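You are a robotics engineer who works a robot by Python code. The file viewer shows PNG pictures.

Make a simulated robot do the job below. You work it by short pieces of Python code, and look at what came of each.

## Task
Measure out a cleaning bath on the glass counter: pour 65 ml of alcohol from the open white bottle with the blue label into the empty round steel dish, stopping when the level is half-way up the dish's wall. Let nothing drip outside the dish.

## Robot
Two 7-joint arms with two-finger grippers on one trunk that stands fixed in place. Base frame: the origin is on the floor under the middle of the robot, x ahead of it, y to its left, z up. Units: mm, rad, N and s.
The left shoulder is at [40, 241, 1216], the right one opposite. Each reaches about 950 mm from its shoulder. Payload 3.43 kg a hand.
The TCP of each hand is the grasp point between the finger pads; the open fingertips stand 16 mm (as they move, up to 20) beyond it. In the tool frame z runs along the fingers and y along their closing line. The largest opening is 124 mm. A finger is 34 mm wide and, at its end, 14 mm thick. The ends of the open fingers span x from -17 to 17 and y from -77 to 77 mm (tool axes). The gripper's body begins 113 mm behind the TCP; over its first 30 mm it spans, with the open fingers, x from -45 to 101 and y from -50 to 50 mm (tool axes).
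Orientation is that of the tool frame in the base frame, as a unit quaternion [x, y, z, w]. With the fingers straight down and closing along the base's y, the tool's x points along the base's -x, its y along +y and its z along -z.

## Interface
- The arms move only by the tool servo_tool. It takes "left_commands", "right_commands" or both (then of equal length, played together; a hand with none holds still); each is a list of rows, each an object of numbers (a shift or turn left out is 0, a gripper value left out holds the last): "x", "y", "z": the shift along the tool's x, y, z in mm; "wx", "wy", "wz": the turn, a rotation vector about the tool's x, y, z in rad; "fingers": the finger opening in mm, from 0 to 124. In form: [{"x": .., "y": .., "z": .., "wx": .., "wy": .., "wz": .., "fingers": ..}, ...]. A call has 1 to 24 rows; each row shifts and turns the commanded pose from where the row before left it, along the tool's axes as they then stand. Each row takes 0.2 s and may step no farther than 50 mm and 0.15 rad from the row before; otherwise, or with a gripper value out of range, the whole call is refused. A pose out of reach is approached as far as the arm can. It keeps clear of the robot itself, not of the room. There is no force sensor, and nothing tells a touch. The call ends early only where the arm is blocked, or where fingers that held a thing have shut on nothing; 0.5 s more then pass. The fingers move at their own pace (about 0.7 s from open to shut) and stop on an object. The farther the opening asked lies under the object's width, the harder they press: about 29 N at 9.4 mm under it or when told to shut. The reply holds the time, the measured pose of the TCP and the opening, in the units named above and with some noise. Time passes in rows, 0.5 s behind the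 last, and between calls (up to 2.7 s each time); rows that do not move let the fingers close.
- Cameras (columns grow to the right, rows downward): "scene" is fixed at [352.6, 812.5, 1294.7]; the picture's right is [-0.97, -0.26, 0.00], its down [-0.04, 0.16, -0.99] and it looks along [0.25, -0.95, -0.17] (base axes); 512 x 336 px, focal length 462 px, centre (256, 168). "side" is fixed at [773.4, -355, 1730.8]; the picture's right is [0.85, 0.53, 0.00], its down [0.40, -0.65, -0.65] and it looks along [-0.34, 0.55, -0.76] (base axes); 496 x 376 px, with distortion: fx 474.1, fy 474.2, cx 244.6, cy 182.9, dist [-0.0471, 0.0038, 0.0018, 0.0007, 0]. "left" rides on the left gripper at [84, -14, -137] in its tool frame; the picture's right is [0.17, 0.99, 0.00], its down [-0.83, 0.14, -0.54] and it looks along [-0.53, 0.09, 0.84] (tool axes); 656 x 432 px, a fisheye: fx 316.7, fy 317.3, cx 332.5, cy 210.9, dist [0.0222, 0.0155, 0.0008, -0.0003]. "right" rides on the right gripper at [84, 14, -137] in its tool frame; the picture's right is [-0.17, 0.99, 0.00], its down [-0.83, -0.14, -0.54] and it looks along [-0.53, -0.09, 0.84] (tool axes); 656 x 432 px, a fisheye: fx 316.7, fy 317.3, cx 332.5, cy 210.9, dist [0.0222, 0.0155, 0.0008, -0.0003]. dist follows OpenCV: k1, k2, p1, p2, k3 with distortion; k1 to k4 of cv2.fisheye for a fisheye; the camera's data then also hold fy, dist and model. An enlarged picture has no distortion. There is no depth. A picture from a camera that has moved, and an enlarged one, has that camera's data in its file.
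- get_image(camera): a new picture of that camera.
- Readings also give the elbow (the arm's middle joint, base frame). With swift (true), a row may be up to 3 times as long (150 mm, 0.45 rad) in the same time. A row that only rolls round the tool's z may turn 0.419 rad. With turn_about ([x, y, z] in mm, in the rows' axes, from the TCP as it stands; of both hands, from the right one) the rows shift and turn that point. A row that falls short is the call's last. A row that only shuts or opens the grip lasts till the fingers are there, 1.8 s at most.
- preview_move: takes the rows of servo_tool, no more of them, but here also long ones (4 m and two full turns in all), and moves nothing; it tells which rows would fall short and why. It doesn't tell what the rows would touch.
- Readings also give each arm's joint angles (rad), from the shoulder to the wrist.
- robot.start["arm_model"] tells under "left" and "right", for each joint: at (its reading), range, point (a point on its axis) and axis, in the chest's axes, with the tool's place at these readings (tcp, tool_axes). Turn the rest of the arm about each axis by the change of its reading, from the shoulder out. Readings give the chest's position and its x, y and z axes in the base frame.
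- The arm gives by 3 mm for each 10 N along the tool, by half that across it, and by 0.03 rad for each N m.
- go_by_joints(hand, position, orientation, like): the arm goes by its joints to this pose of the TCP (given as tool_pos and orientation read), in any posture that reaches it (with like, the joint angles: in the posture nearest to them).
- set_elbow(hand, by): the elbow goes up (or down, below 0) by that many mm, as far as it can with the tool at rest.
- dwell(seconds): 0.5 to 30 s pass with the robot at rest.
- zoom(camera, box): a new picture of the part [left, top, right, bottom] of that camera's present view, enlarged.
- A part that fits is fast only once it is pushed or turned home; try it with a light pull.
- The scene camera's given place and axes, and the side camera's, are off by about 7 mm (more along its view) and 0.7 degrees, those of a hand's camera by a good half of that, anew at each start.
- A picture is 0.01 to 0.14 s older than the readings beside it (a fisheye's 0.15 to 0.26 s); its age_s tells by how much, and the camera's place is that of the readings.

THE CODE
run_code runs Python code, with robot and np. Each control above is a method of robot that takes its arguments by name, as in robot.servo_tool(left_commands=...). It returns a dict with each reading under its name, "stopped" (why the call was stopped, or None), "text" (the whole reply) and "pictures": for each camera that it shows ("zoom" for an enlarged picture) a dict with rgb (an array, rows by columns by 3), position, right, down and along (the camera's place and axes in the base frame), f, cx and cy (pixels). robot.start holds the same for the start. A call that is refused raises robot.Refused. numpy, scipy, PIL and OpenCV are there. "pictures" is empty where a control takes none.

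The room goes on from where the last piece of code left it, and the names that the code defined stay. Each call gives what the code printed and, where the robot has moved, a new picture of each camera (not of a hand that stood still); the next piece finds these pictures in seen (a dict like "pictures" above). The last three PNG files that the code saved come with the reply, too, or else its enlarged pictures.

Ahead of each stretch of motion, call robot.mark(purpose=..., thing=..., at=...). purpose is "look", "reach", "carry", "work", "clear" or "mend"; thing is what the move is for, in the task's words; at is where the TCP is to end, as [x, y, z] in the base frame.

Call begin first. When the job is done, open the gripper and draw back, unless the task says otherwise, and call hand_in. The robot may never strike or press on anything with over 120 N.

Request:
begin()

```text
The code runs in /workdir/runs/start0.
clock: 0.0
left_tool_pos: [298.6, 163.0, 1241.1]
left_orientation: [-0.093, 0.996, -0.001, 0.0]
left_finger_gap: 124.0
left_joint angles: [2.164, 0.782, -1.323, 2.171, -1.672, 2.314, -2.258]
left_elbow: [269.2, 478.3, 1378.9]
right_tool_pos: [326.9, -95.0, 1316.7]
right_orientation: [-0.092, 0.996, 0.001, 0.0]
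right_finger_gap: 123.9
right_joint angles: [2.353, 0.545, -1.449, 1.841, -1.62, 2.337, -2.73]
right_elbow: [271.5, -403.1, 1450.2]
chest position: [-0.3, -0.8, 1214.8]
chest axes: [[1.0, 0.0, 0.0], [0.0, 1.0, 0.0], [0.0, 0.0, 1.0]]
at 0 s; pictures: scene, right, left, side
```

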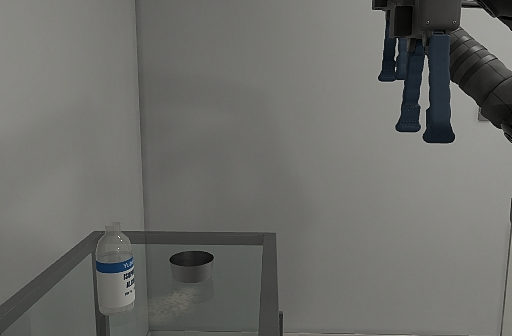

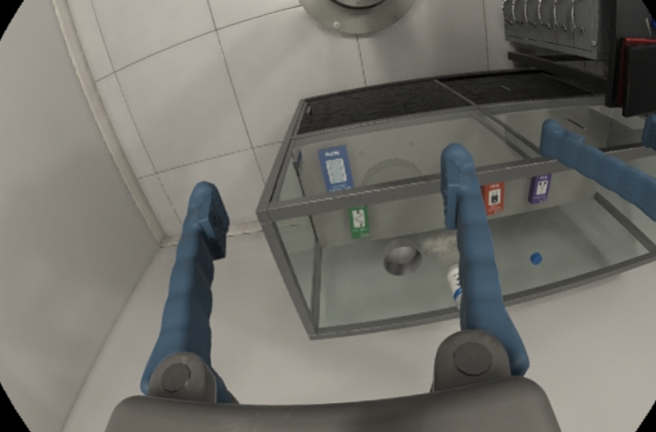

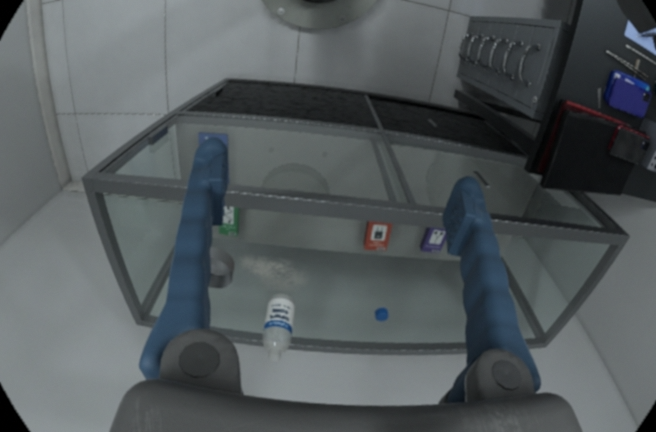

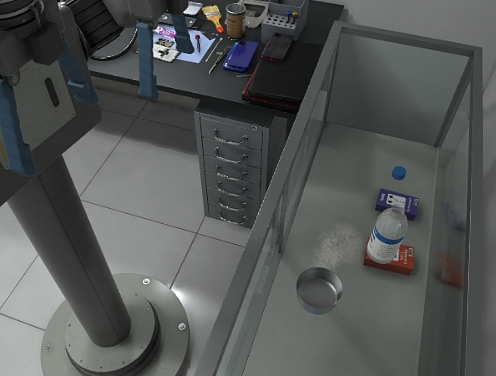

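```python
import json, os
from PIL import Image
print(robot.start.keys())
print(robot.start['text'])
print(json.dumps(robot.start['arm_model']))
for k,v in robot.start['pictures'].items():
    print(k,{a:(b if a!='rgb' else b.shape) for a,b in v.items()})
z1=robot.zoom(camera='scene',box=[70,205,230,325])
z2=robot.zoom(camera='side',box=[280,190,440,330])
for z in (z1,z2):
    print(z['text']);print({a:(b if a!='rgb' else b.shape) for a,b in z['pictures']['zoom'].items()})
```

```text
dict_keys(['stopped', 'text', 'clock', 'left_tool_pos', 'left_orientation', 'left_finger_gap', 'left_joint angles', 'left_elbow', 'right_tool_pos', 'right_orientation', 'right_finger_gap', 'right_joint angles', 'right_elbow', 'chest position', 'chest axes', 'pictures', 'arm_model'])
clock: 0.0
left_tool_pos: [298.6, 163.0, 1241.1]
left_orientation: [-0.093, 0.996, -0.001, 0.0]
left_finger_gap: 124.0
left_joint angles: [2.164, 0.782, -1.323, 2.171, -1.672, 2.314, -2.258]
left_elbow: [269.2, 478.3, 1378.9]
right_tool_pos: [326.9, -95.0, 1316.7]
right_orientation: [-0.092, 0.996, 0.001, 0.0]
right_finger_gap: 123.9
right_joint angles: [2.353, 0.545, -1.449, 1.841, -1.62, 2.337, -2.73]
right_elbow: [271.5, -403.1, 1450.2]
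chest position: [-0.3, -0.8, 1214.8]
chest axes: [[1.0, 0.0, 0.0], [0.0, 1.0, 0.0], [0.0, 0.0, 1.0]]
{"left": {"at": [2.16403, 0.78226, -1.32348, 2.17136, -1.6722, 2.31466, -2.25863], "range": [[-1.15192, 2.96706], [-0.40143, 2.56563], [-2.56563, 2.56563], [0.03491, 2.51327], [-2.86234, 2.86234], [-2.86234, 2.86234], [-3.00197, 3.00197]], "point": [[40.0, 168.3, 0.0], [40.0, 241.2, 0.0], [104.6, 318.7, 43.6], [268.8, 477.9, 163.5], [294.0, 381.1, 211.6], [299.0, 162.6, 270.1], [299.0, 162.6, 215.1]], "axis": [[0.0, -1.0, 0.0], [-0.559, 0.0, 0.8291], [-0.5881, -0.7049, -0.3965], [0.6851, -0.1736, -0.7075], [-0.0222, 0.9658, -0.2585], [0.5561, 0.6643, 0.4994], [0.0002, 0.001, 1.0]], "slides": [false, false, false, false, false, false, false], "tcp": [298.9, 162.4, 25.1], "tool_axes": [[-0.9828, -0.1847, 0.0004], [-0.1847, 0.9828, -0.0009], [-0.0002, -0.001, -1.0]]}, "right": {"at": [2.35235, 0.54419, -1.44845, 1.8415, -1.62019, 2.3363, -2.72987], "range": [[-1.15192, 2.96706], [-0.40143, 2.56563], [-2.56563, 2.56563], [0.03491, 2.51327], [-2.86234, 2.86234], [-2.86234, 2.86234], [-3.00197, 3.00197]], "point": [[40.0, -168.4, 0.0], [40.0, -241.3, 0.0], [106.7, -298.1, 66.2], [271.1, -404.3, 234.8], [303.0, -311.0, 285.5], [327.1, -94.5, 346.8], [327.0, -94.4, 291.8]], "axis": [[0.0, -1.0, 0.0], [0.7044, 0.0, -0.7098], [0.6073, -0.5177, 0.6027], [-0.744, -0.1045, 0.66], [0.1062, 0.9567, 0.2711], [-0.4856, 0.718, -0.4986], [-0.0004, 0.0019, -1.0]], "slides": [false, false, false, false, false, false, false], "tcp": [327.0, -94.1, 101.8], "tool_axes": [[-0.9832, -0.1824, 0.0001], [-0.1824, 0.9832, 0.0019], [-0.0004, 0.0019, -1.0]]}}
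scene {'position': array([ 352.6,  812.5, 1294.7]), 'right': array([-0.9668, -0.2555,  0.    ]), 'down': array([-0.0428,  0.162 , -0.9859]), 'along': array([ 0.2519, -0.9531, -0.1675]), 'f': 461.6, 'cx': 256.0, 'cy': 168.0, 'age_s': 0.088, 'rgb': (336, 512, 3)}
right {'position': array([ 242.1,  -96.4, 1454.8]), 'right': array([-0.0167,  0.9999,  0.0028]), 'down': array([0.8409, 0.0125, 0.5411]), 'along': array([ 0.541 ,  0.0114, -0.841 ]), 'f': 316.7, 'cx': 332.5, 'cy': 210.9, 'fy': 317.3, 'dist': array([ 0.0222,  0.0155,  0.0008, -0.0003]), 'model': 'fisheye', 'age_s': 0.172, 'rgb': (432, 656, 3)}
left {'position': array([ 219.2,  132.9, 1376.7]), 'right': array([-0.3448,  0.9387, -0.0019]), 'down': array([0.7917, 0.2919, 0.5367]), 'along': array([ 0.5043,  0.1836, -0.8438]), 'f': 316.7, 'cx': 332.5, 'cy': 210.9, 'fy': 317.3, 'dist': array([ 0.0222,  0.0155,  0.0008, -0.0003]), 'model': 'fisheye', 'age_s': 0.204, 'rgb': (432, 656, 3)}
side {'position': array([ 773.4, -355. , 1730.8]), 'right': array([0.8496, 0.5274, 0.    ]), 'down': array([ 0.4007, -0.6456, -0.6501]), 'along': array([-0.3429,  0.5523, -0.7598]), 'f': 474.1, 'cx': 244.6, 'cy': 182.9, 'fy': 474.2, 'dist': array([-0.0471,  0.0038,  0.0018,  0.0007,  0.    ]), 'model': 'radial', 'age_s': 0.058, 'rgb': (376, 496, 3)}
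2.80 times; it has an f, cx and cy of its own
{'position': array([ 352.6,  812.5, 1294.7]), 'right': array([-0.9668, -0.2555,  0.    ]), 'down': array([-0.0428,  0.162 , -0.9859]), 'along': array([ 0.2519, -0.9531, -0.1675]), 'f': 1292.4, 'cx': 552.8, 'cy': -103.6, 'age_s': 0.088, 'rgb': (336, 512, 3)}
2.65 times; it has an f, cx and cy of its own
{'position': array([ 773.4, -355. , 1730.8]), 'right': array([0.8496, 0.5274, 0.    ]), 'down': array([ 0.4007, -0.6456, -0.6501]), 'along': array([-0.3429,  0.5523, -0.7598]), 'f': 1257.7, 'cx': -61.0, 'cy': -18.8, 'age_s': 0.058, 'rgb': (375, 496, 3)}
at 0 s; pictures: 002_zoom.png, 003_zoom.png
```

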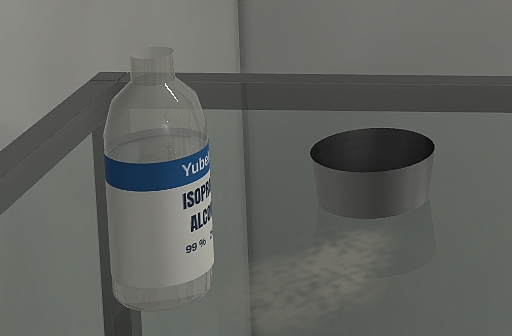

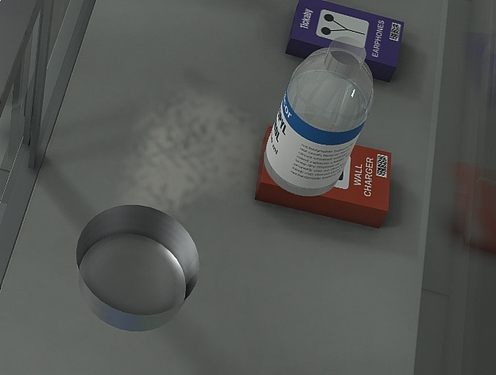

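```python
Z={}
def zoom(name,cam,box):
    z=robot.zoom(camera=cam,box=box)['pictures']['zoom']
    Z[name]=z
    print(name,{a:(b if a!='rgb' else b.shape) for a,b in z.items() if a in('f','cx','cy','rgb')})
    return z
def save(name,rgb,s=2):
    im=Image.fromarray(np.asarray(rgb).astype(np.uint8))
    im=im.resize((im.width*s,im.height*s),Image.BICUBIC)
    im.save(name+'.png')
z=zoom('sb','scene',[45,215,195,320]);save('sb',z['rgb'])
z=zoom('sd','scene',[148,240,234,296]);save('sd',z['rgb'])
z=zoom('db','side',[340,197,436,270]);save('db',z['rgb'])
```

```text
sb {'f': 1477.0, 'cx': 691.2, 'cy': -150.4, 'rgb': (336, 512, 3)}
sd {'f': 2748.0, 'cx': 643.0, 'cy': -427.3, 'rgb': (336, 512, 3)}
db {'f': 2416.3, 'cx': -487.1, 'cy': -71.6, 'rgb': (375, 496, 3)}
at 0 s; pictures: sb.png, sd.png, db.png
```

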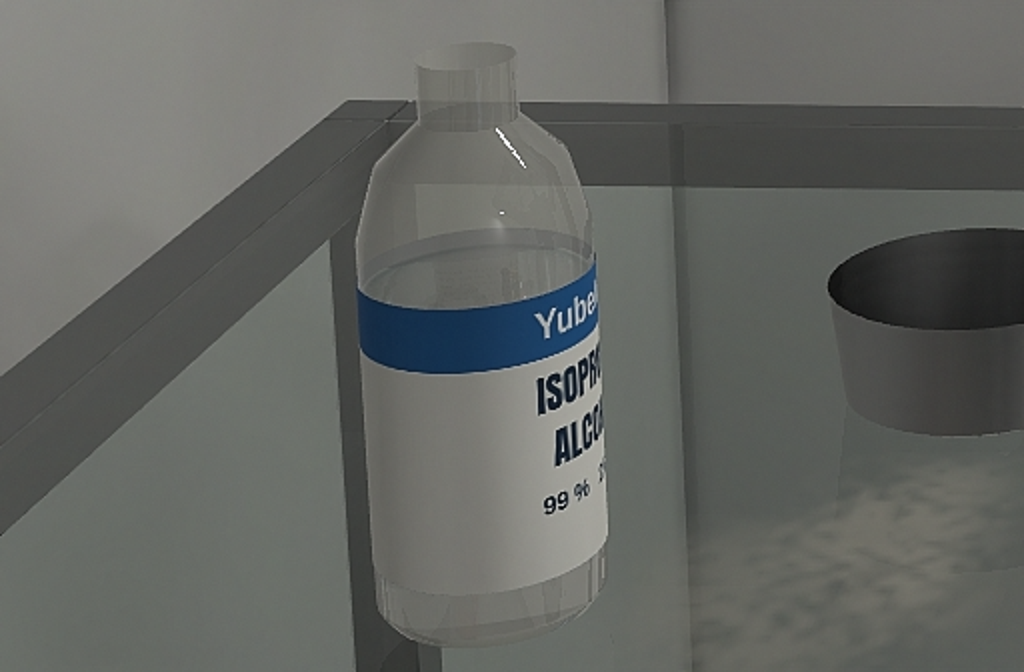

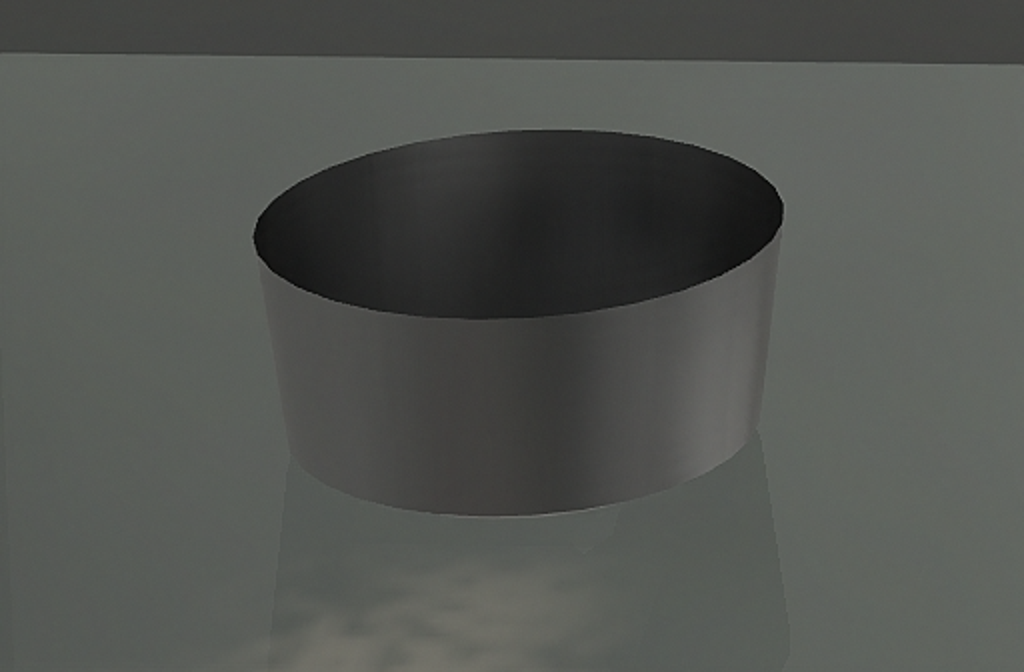

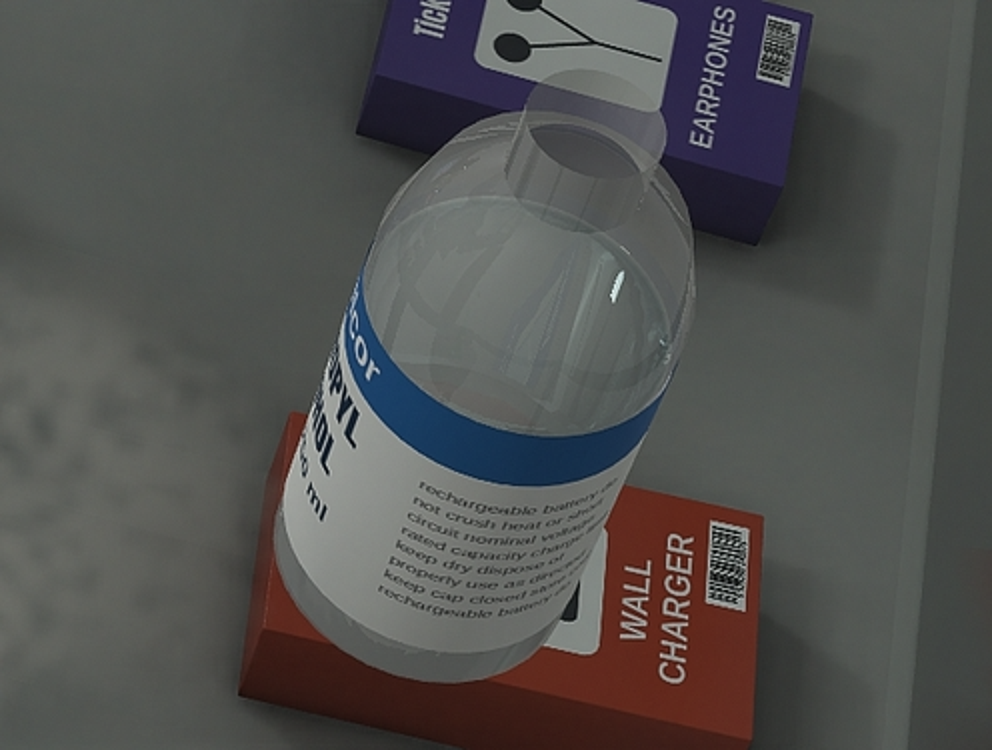

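```python
z=zoom('dd','side',[277,258,361,322]);save('dd',z['rgb'])
z=zoom('lb','left',[190,240,370,370]);save('lb',z['rgb'])
z=zoom('rd','right',[360,220,490,310]);save('rd',z['rgb'])
```

```text
dd {'f': 2753.4, 'cx': -185.9, 'cy': -436.5, 'rgb': (375, 496, 3)}
lb {'f': 1005.0, 'cx': 526.1, 'cy': -11.8, 'rgb': (656, 656, 3)}
rd {'f': 1395.7, 'cx': -121.7, 'cy': 63.7, 'rgb': (656, 656, 3)}
at 0 s; pictures: dd.png, lb.png, rd.png
```

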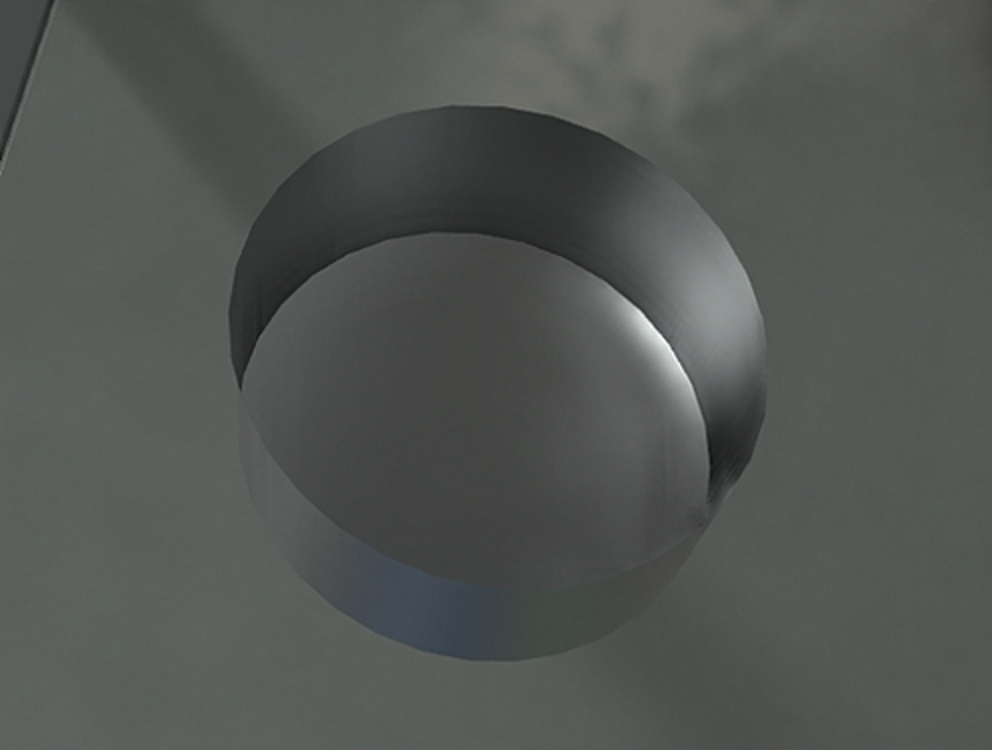

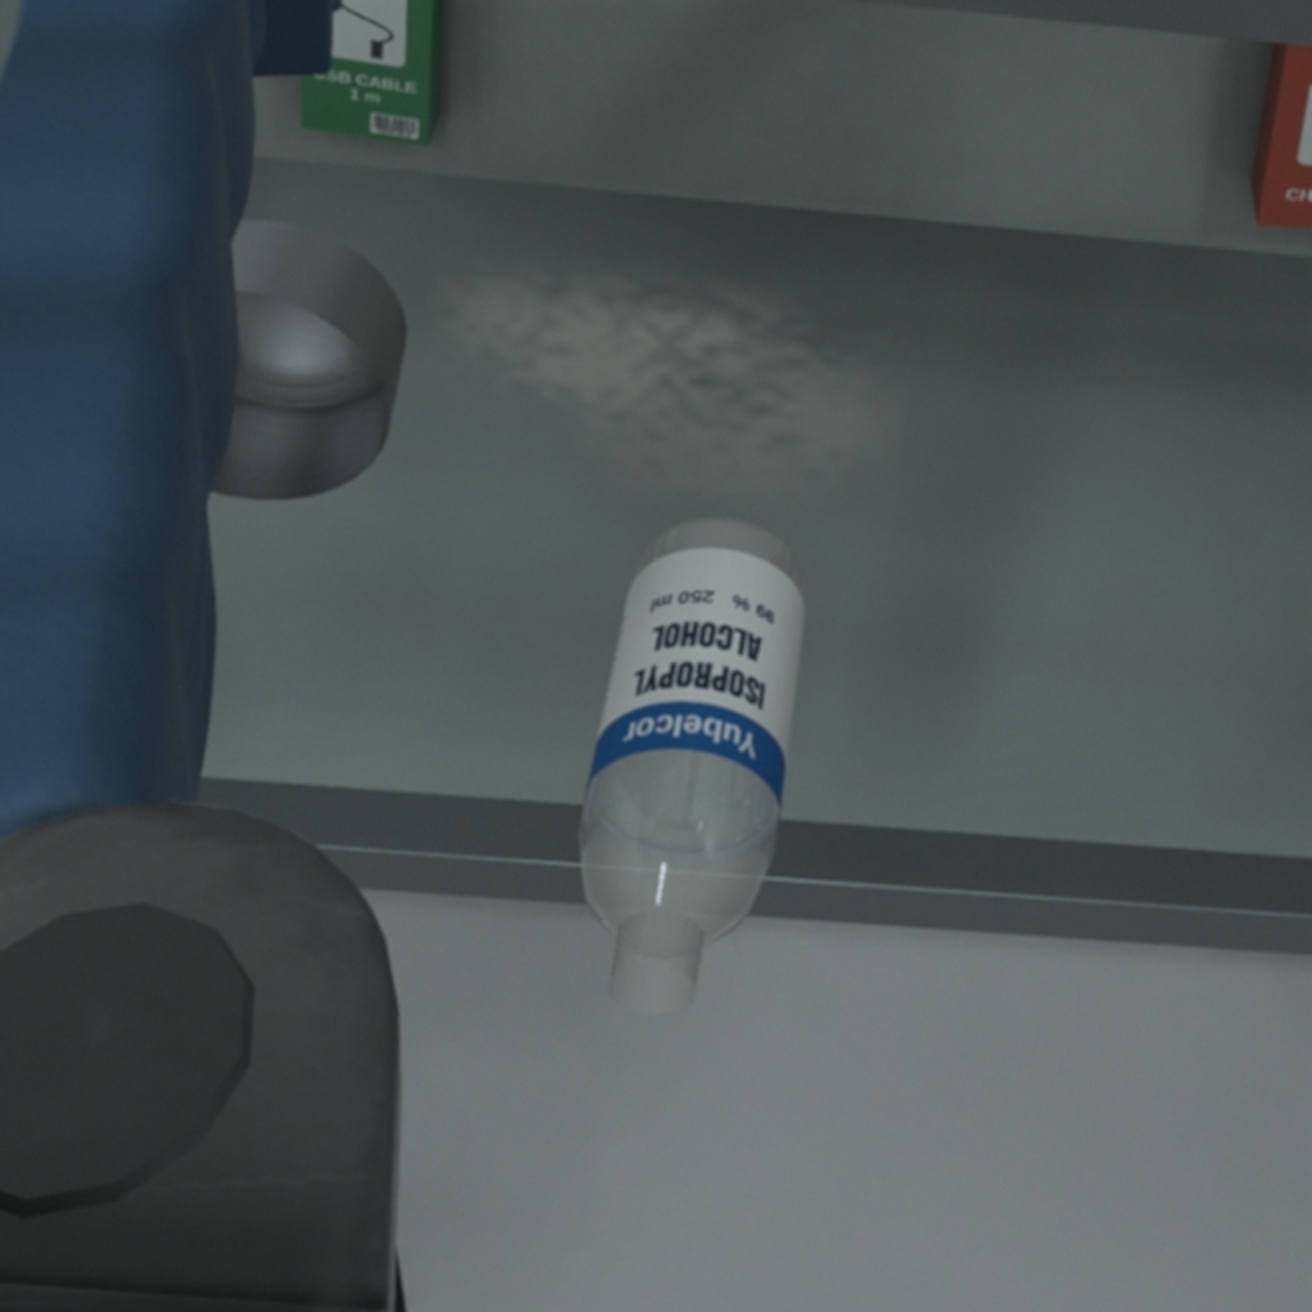

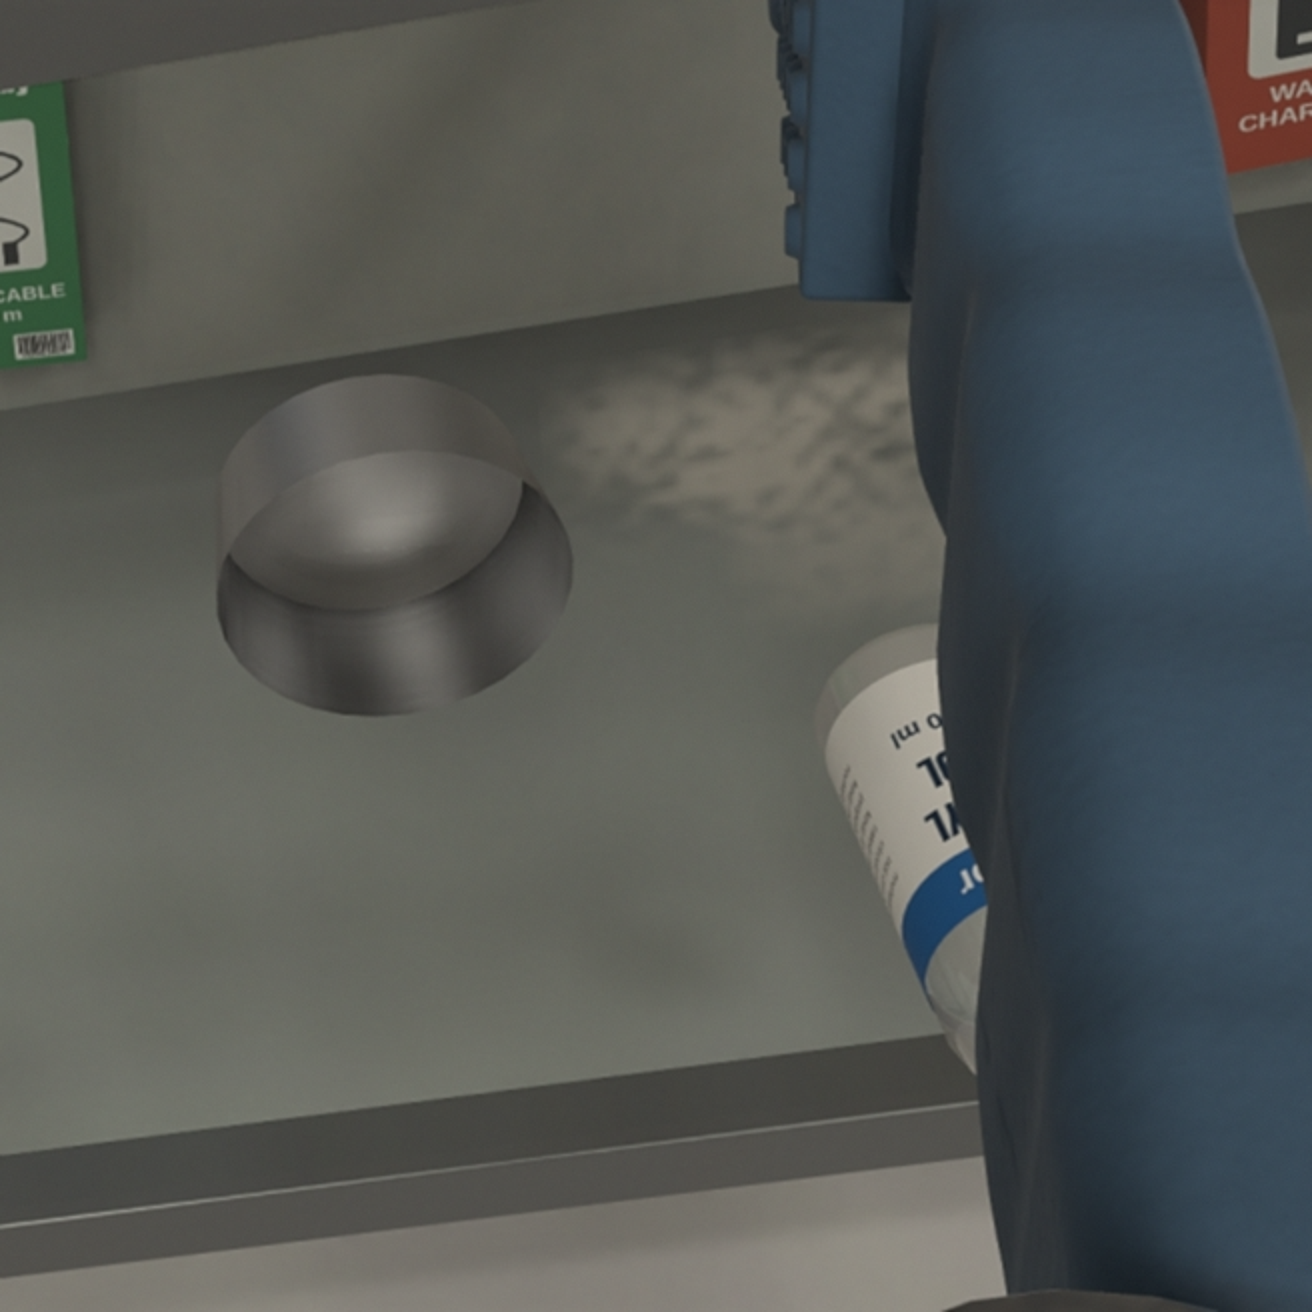

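```python
import cv2
from scipy.optimize import least_squares
from scipy.spatial.transform import Rotation as Rot
np.set_printoptions(precision=3,suppress=True,linewidth=150)
def ray(c,u,v,s=1):
    u=u/s; v=v/s
    fx=c['f']; fy=c.get('fy',fx)
    if c.get('model')=='fisheye':
        K=np.array([[fx,0,c['cx']],[0,fy,c['cy']],[0,0,1.]])
        x,y=cv2.fisheye.undistortPoints(np.array([[[u,v]]],float),K,np.array(c['dist'],float))[0,0]
    elif c.get('model')=='radial':
        K=np.array([[fx,0,c['cx']],[0,fy,c['cy']],[0,0,1.]])
        x,y=cv2.undistortPoints(np.array([[[u,v]]],float),K,np.array(c['dist'],float))[0,0]
    else:
        x=(u-c['cx'])/fx;y=(v-c['cy'])/fy
    d=x*c['right']+y*c['down']+c['along']
    return np.array(c['position'],float),d/np.linalg.norm(d)
def proj(c,P,s=1):
    P=np.atleast_2d(P)-c['position']
    X=np.stack([P@c['right'],P@c['down'],P@c['along']],1)
    fx=c['f']; fy=c.get('fy',fx)
    K=np.array([[fx,0,c['cx']],[0,fy,c['cy']],[0,0,1.]])
    if c.get('model')=='fisheye':
        return cv2.fisheye.projectPoints(X[None].astype(float),np.zeros(3),np.zeros(3),K,np.array(c['dist'],float))[0][0]*s
    if c.get('model')=='radial':
        return cv2.projectPoints(X.astype(float),np.zeros(3),np.zeros(3),K,np.array(c['dist'],float))[0][:,0]*s
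    return np.stack([fx*X[:,0]/X[:,2]+c['cx'],fy*X[:,1]/X[:,2]+c['cy']],1)*s
def tri(rays):
    A=np.zeros((3,3));b=np.zeros(3)
    for o,d in rays:
        M=np.eye(3)-np.outer(d,d);A+=M;b+=M@o
    p=np.linalg.solve(A,b)
    return p,[round(float(np.linalg.norm(np.cross(p-o,d))),1) for o,d in rays]
for k in Z: print(k,Z[k]['position'],Z[k]['along'],Z[k].get('model'))
print('mouth',tri([ray(Z['sb'],466,56,2),ray(Z['db'],596,123,2),ray(Z['lb'],654,985,2)]))
print('dish rim',tri([ray(Z['sd'],519,224,2),ray(Z['dd'],498,347,2),ray(Z['rd'],395,583,2)]))
P=robot.start['pictures']
print('cap',tri([ray(P['side'],399,172),ray(P['left'],381,314),ray(P['right'],536,258)]))
print('corner near right',tri([ray(P['scene'],276,233),ray(P['left'],83,177),ray(P['right'],257,211)]))
print('corner far right',tri([ray(P['scene'],93,231),ray(P['left'],136,323),ray(P['right'],310,339)]))
print('corner near left',tri([ray(P['side'],336,21),ray(P['left'],628,236)]))
print('corner far left',tri([ray(P['side'],482,48),ray(P['left'],546,347)]))
```

```text
sb [ 352.6  812.5 1294.7] [ 0.252 -0.953 -0.168] None
sd [ 352.6  812.5 1294.7] [ 0.252 -0.953 -0.168] None
db [ 773.4 -355.  1730.8] [-0.343  0.552 -0.76 ] None
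dd [ 773.4 -355.  1730.8] [-0.343  0.552 -0.76 ] None
lb [ 219.2  132.9 1376.7] [ 0.504  0.184 -0.844] None
rd [ 242.1  -96.4 1454.8] [ 0.541  0.011 -0.841] None
mouth (array([ 735.847,  207.52 , 1082.336]), [10.2, 1.6, 10.0])
dish rim (array([673.071,  55.127, 981.882]), [5.2, 1.9, 5.4])
cap (array([695.505, 419.187, 945.539]), [4.3, 6.6, 4.8])
corner near right (array([ 573.259, -235.558,  947.986]), [8.6, 6.4, 2.3])
corner far right (array([1013.561, -145.757,  938.166]), [14.9, 9.5, 5.5])
corner near left (array([303.845, 947.875, 929.321]), [4.8, 4.8])
corner far left (array([ 736.368, 1051.384,  927.769]), [4.8, 4.8])
at 0 s; pictures: none, as the robot has not moved
```

```python
def sheet(names,fn,cols=2,w=660,h=660):
    rows=(len(names)+cols-1)//cols
    im=Image.new('RGB',(cols*w,rows*h))
    for i,n in enumerate(names):
        a=np.asarray(Z[n]['rgb']).astype(float)
        a=np.clip(255*(a/255)**0.7,0,255).astype(np.uint8)
        im.paste(Image.fromarray(a),((i%cols)*w,(i//cols)*h))
    im.save(fn+'.png')
z=zoom('sf','scene',[345,50,495,150]);
def overlay(name,c,pts,s=2,gam=0.7,r=2):
    a=np.asarray(c['rgb']).astype(float)
    a=np.clip(255*(a/255)**gam,0,255).astype(np.uint8)
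    a=cv2.resize(a,None,fx=s,fy=s,interpolation=cv2.INTER_CUBIC)
    if len(pts):
        for u,v in proj(c,np.array(pts),s):
            if abs(u)<1e4 and abs(v)<1e4: cv2.circle(a,(int(round(u-.5)),int(round(v-.5))),r,(255,0,0),-1)
    Image.fromarray(a).save(name+'.png')
S=robot.start
pts=[]
for h in('left','right'):
    R=Rot.from_quat(S[h+'_orientation']).as_matrix();p=np.array(S[h+'_tool_pos'])
    for x in(-17,17):
        for y in(-77,-62,62,77): pts.append(p+R@np.array([x,y,16.]))
overlay('sf',Z['sf'],pts)
z=zoom('df','side',[0,20,220,190]);overlay('df',Z['df'],pts)
z=zoom('sc','scene',[70,200,300,336]);overlay('sc',Z['sc'],[])
```

```text
sf {'f': 1550.9, 'cx': -295.0, 'cy': 396.5, 'rgb': (336, 512, 3)}
df {'f': 1023.9, 'cx': 544.2, 'cy': 359.7, 'rgb': (375, 496, 3)}
sc {'f': 1027.5, 'cx': 414.1, 'cy': -38.0, 'rgb': (336, 512, 3)}
at 0 s; pictures: sf.png, df.png, sc.png
```

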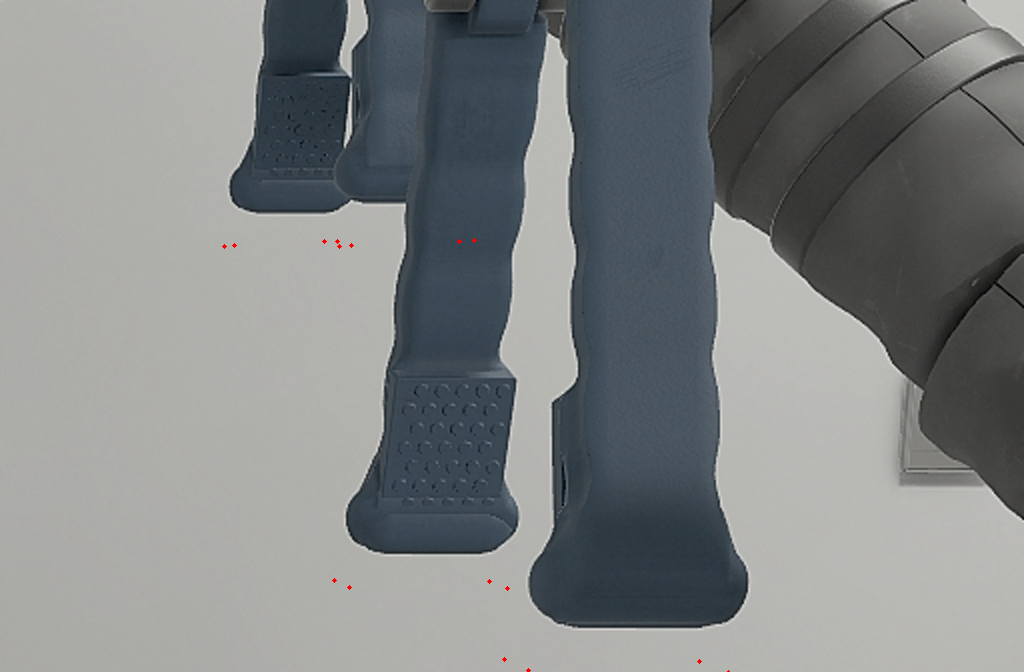

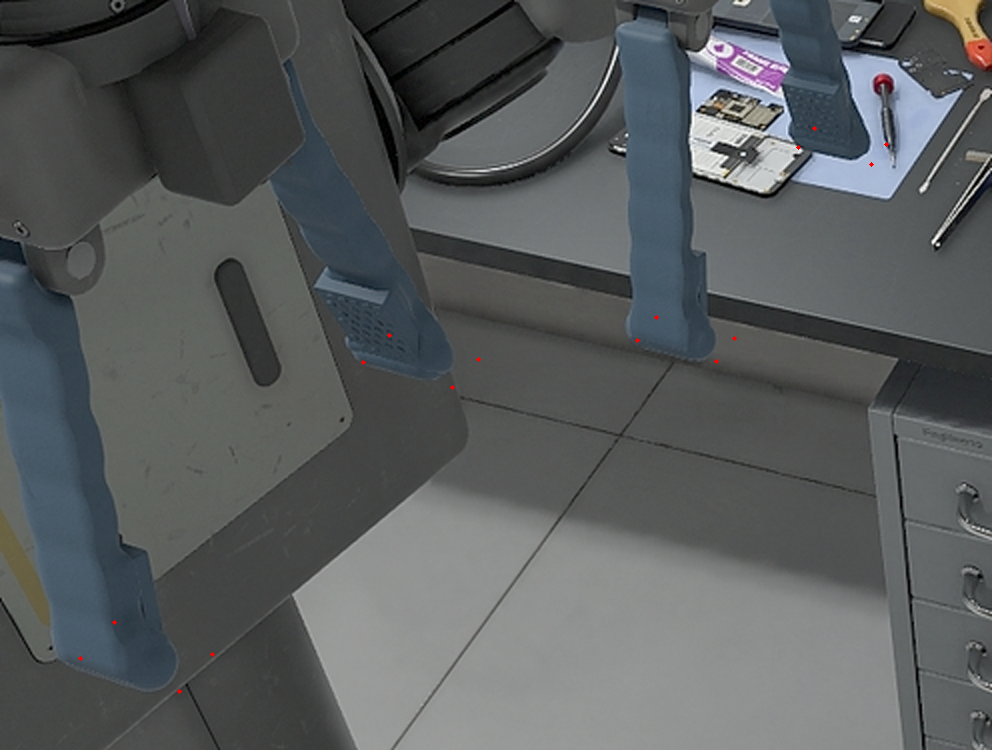

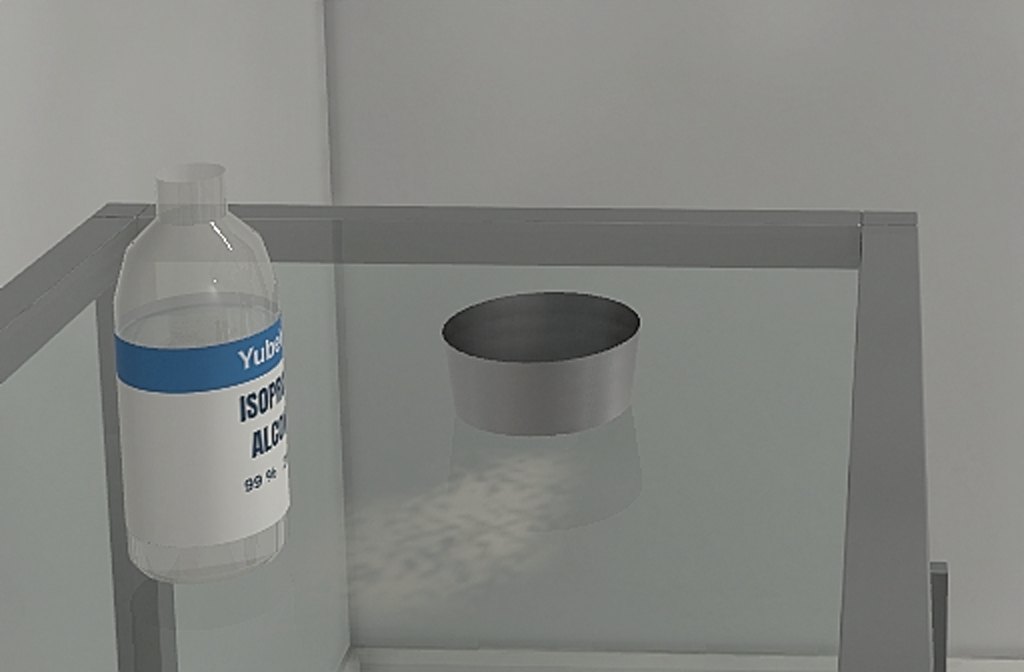

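```python
def zc(name,cam,u,v,w=55):
    return zoom(name,cam,[max(0,u-w),max(0,v-w),u+w,v+w])
zc('l1','left',83,177);zc('l2','left',136,323);zoom('l3','left',[556,186,656,286]);zc('l4','left',546,347)
sheet(['l1','l2','l3','l4'],'shl')
zc('r1','right',257,211);zc('r2','right',310,339);zc('r3','right',520,222);zc('l5','left',400,268,60)
sheet(['r1','r2','r3','l5'],'shr')
zoom('d1','side',[300,0,496,190]);overlay('d1',Z['d1'],[])
```

```text
l1 {'f': 940.6, 'cx': 1311.0, 'cy': 474.9, 'rgb': (656, 656, 3)}
l2 {'f': 1052.5, 'cx': 1162.7, 'cy': -159.8, 'rgb': (656, 656, 3)}
l3 {'f': 922.9, 'cx': -772.5, 'cy': 215.9, 'rgb': (656, 656, 3)}
l4 {'f': 912.6, 'cx': -506.5, 'cy': -214.2, 'rgb': (656, 656, 3)}
r1 {'f': 1752.1, 'cx': 769.3, 'cy': 327.4, 'rgb': (656, 656, 3)}
r2 {'f': 1552.1, 'cx': 455.1, 'cy': -364.2, 'rgb': (656, 656, 3)}
r3 {'f': 1289.1, 'cx': -570.9, 'cy': 270.9, 'rgb': (656, 656, 3)}
l5 {'f': 1562.0, 'cx': -37.1, 'cy': 18.0, 'rgb': (656, 656, 3)}
d1 {'f': 915.5, 'cx': -8.2, 'cy': 361.3, 'rgb': (375, 496, 3)}
at 0 s; pictures: shl.png, shr.png, d1.png
```

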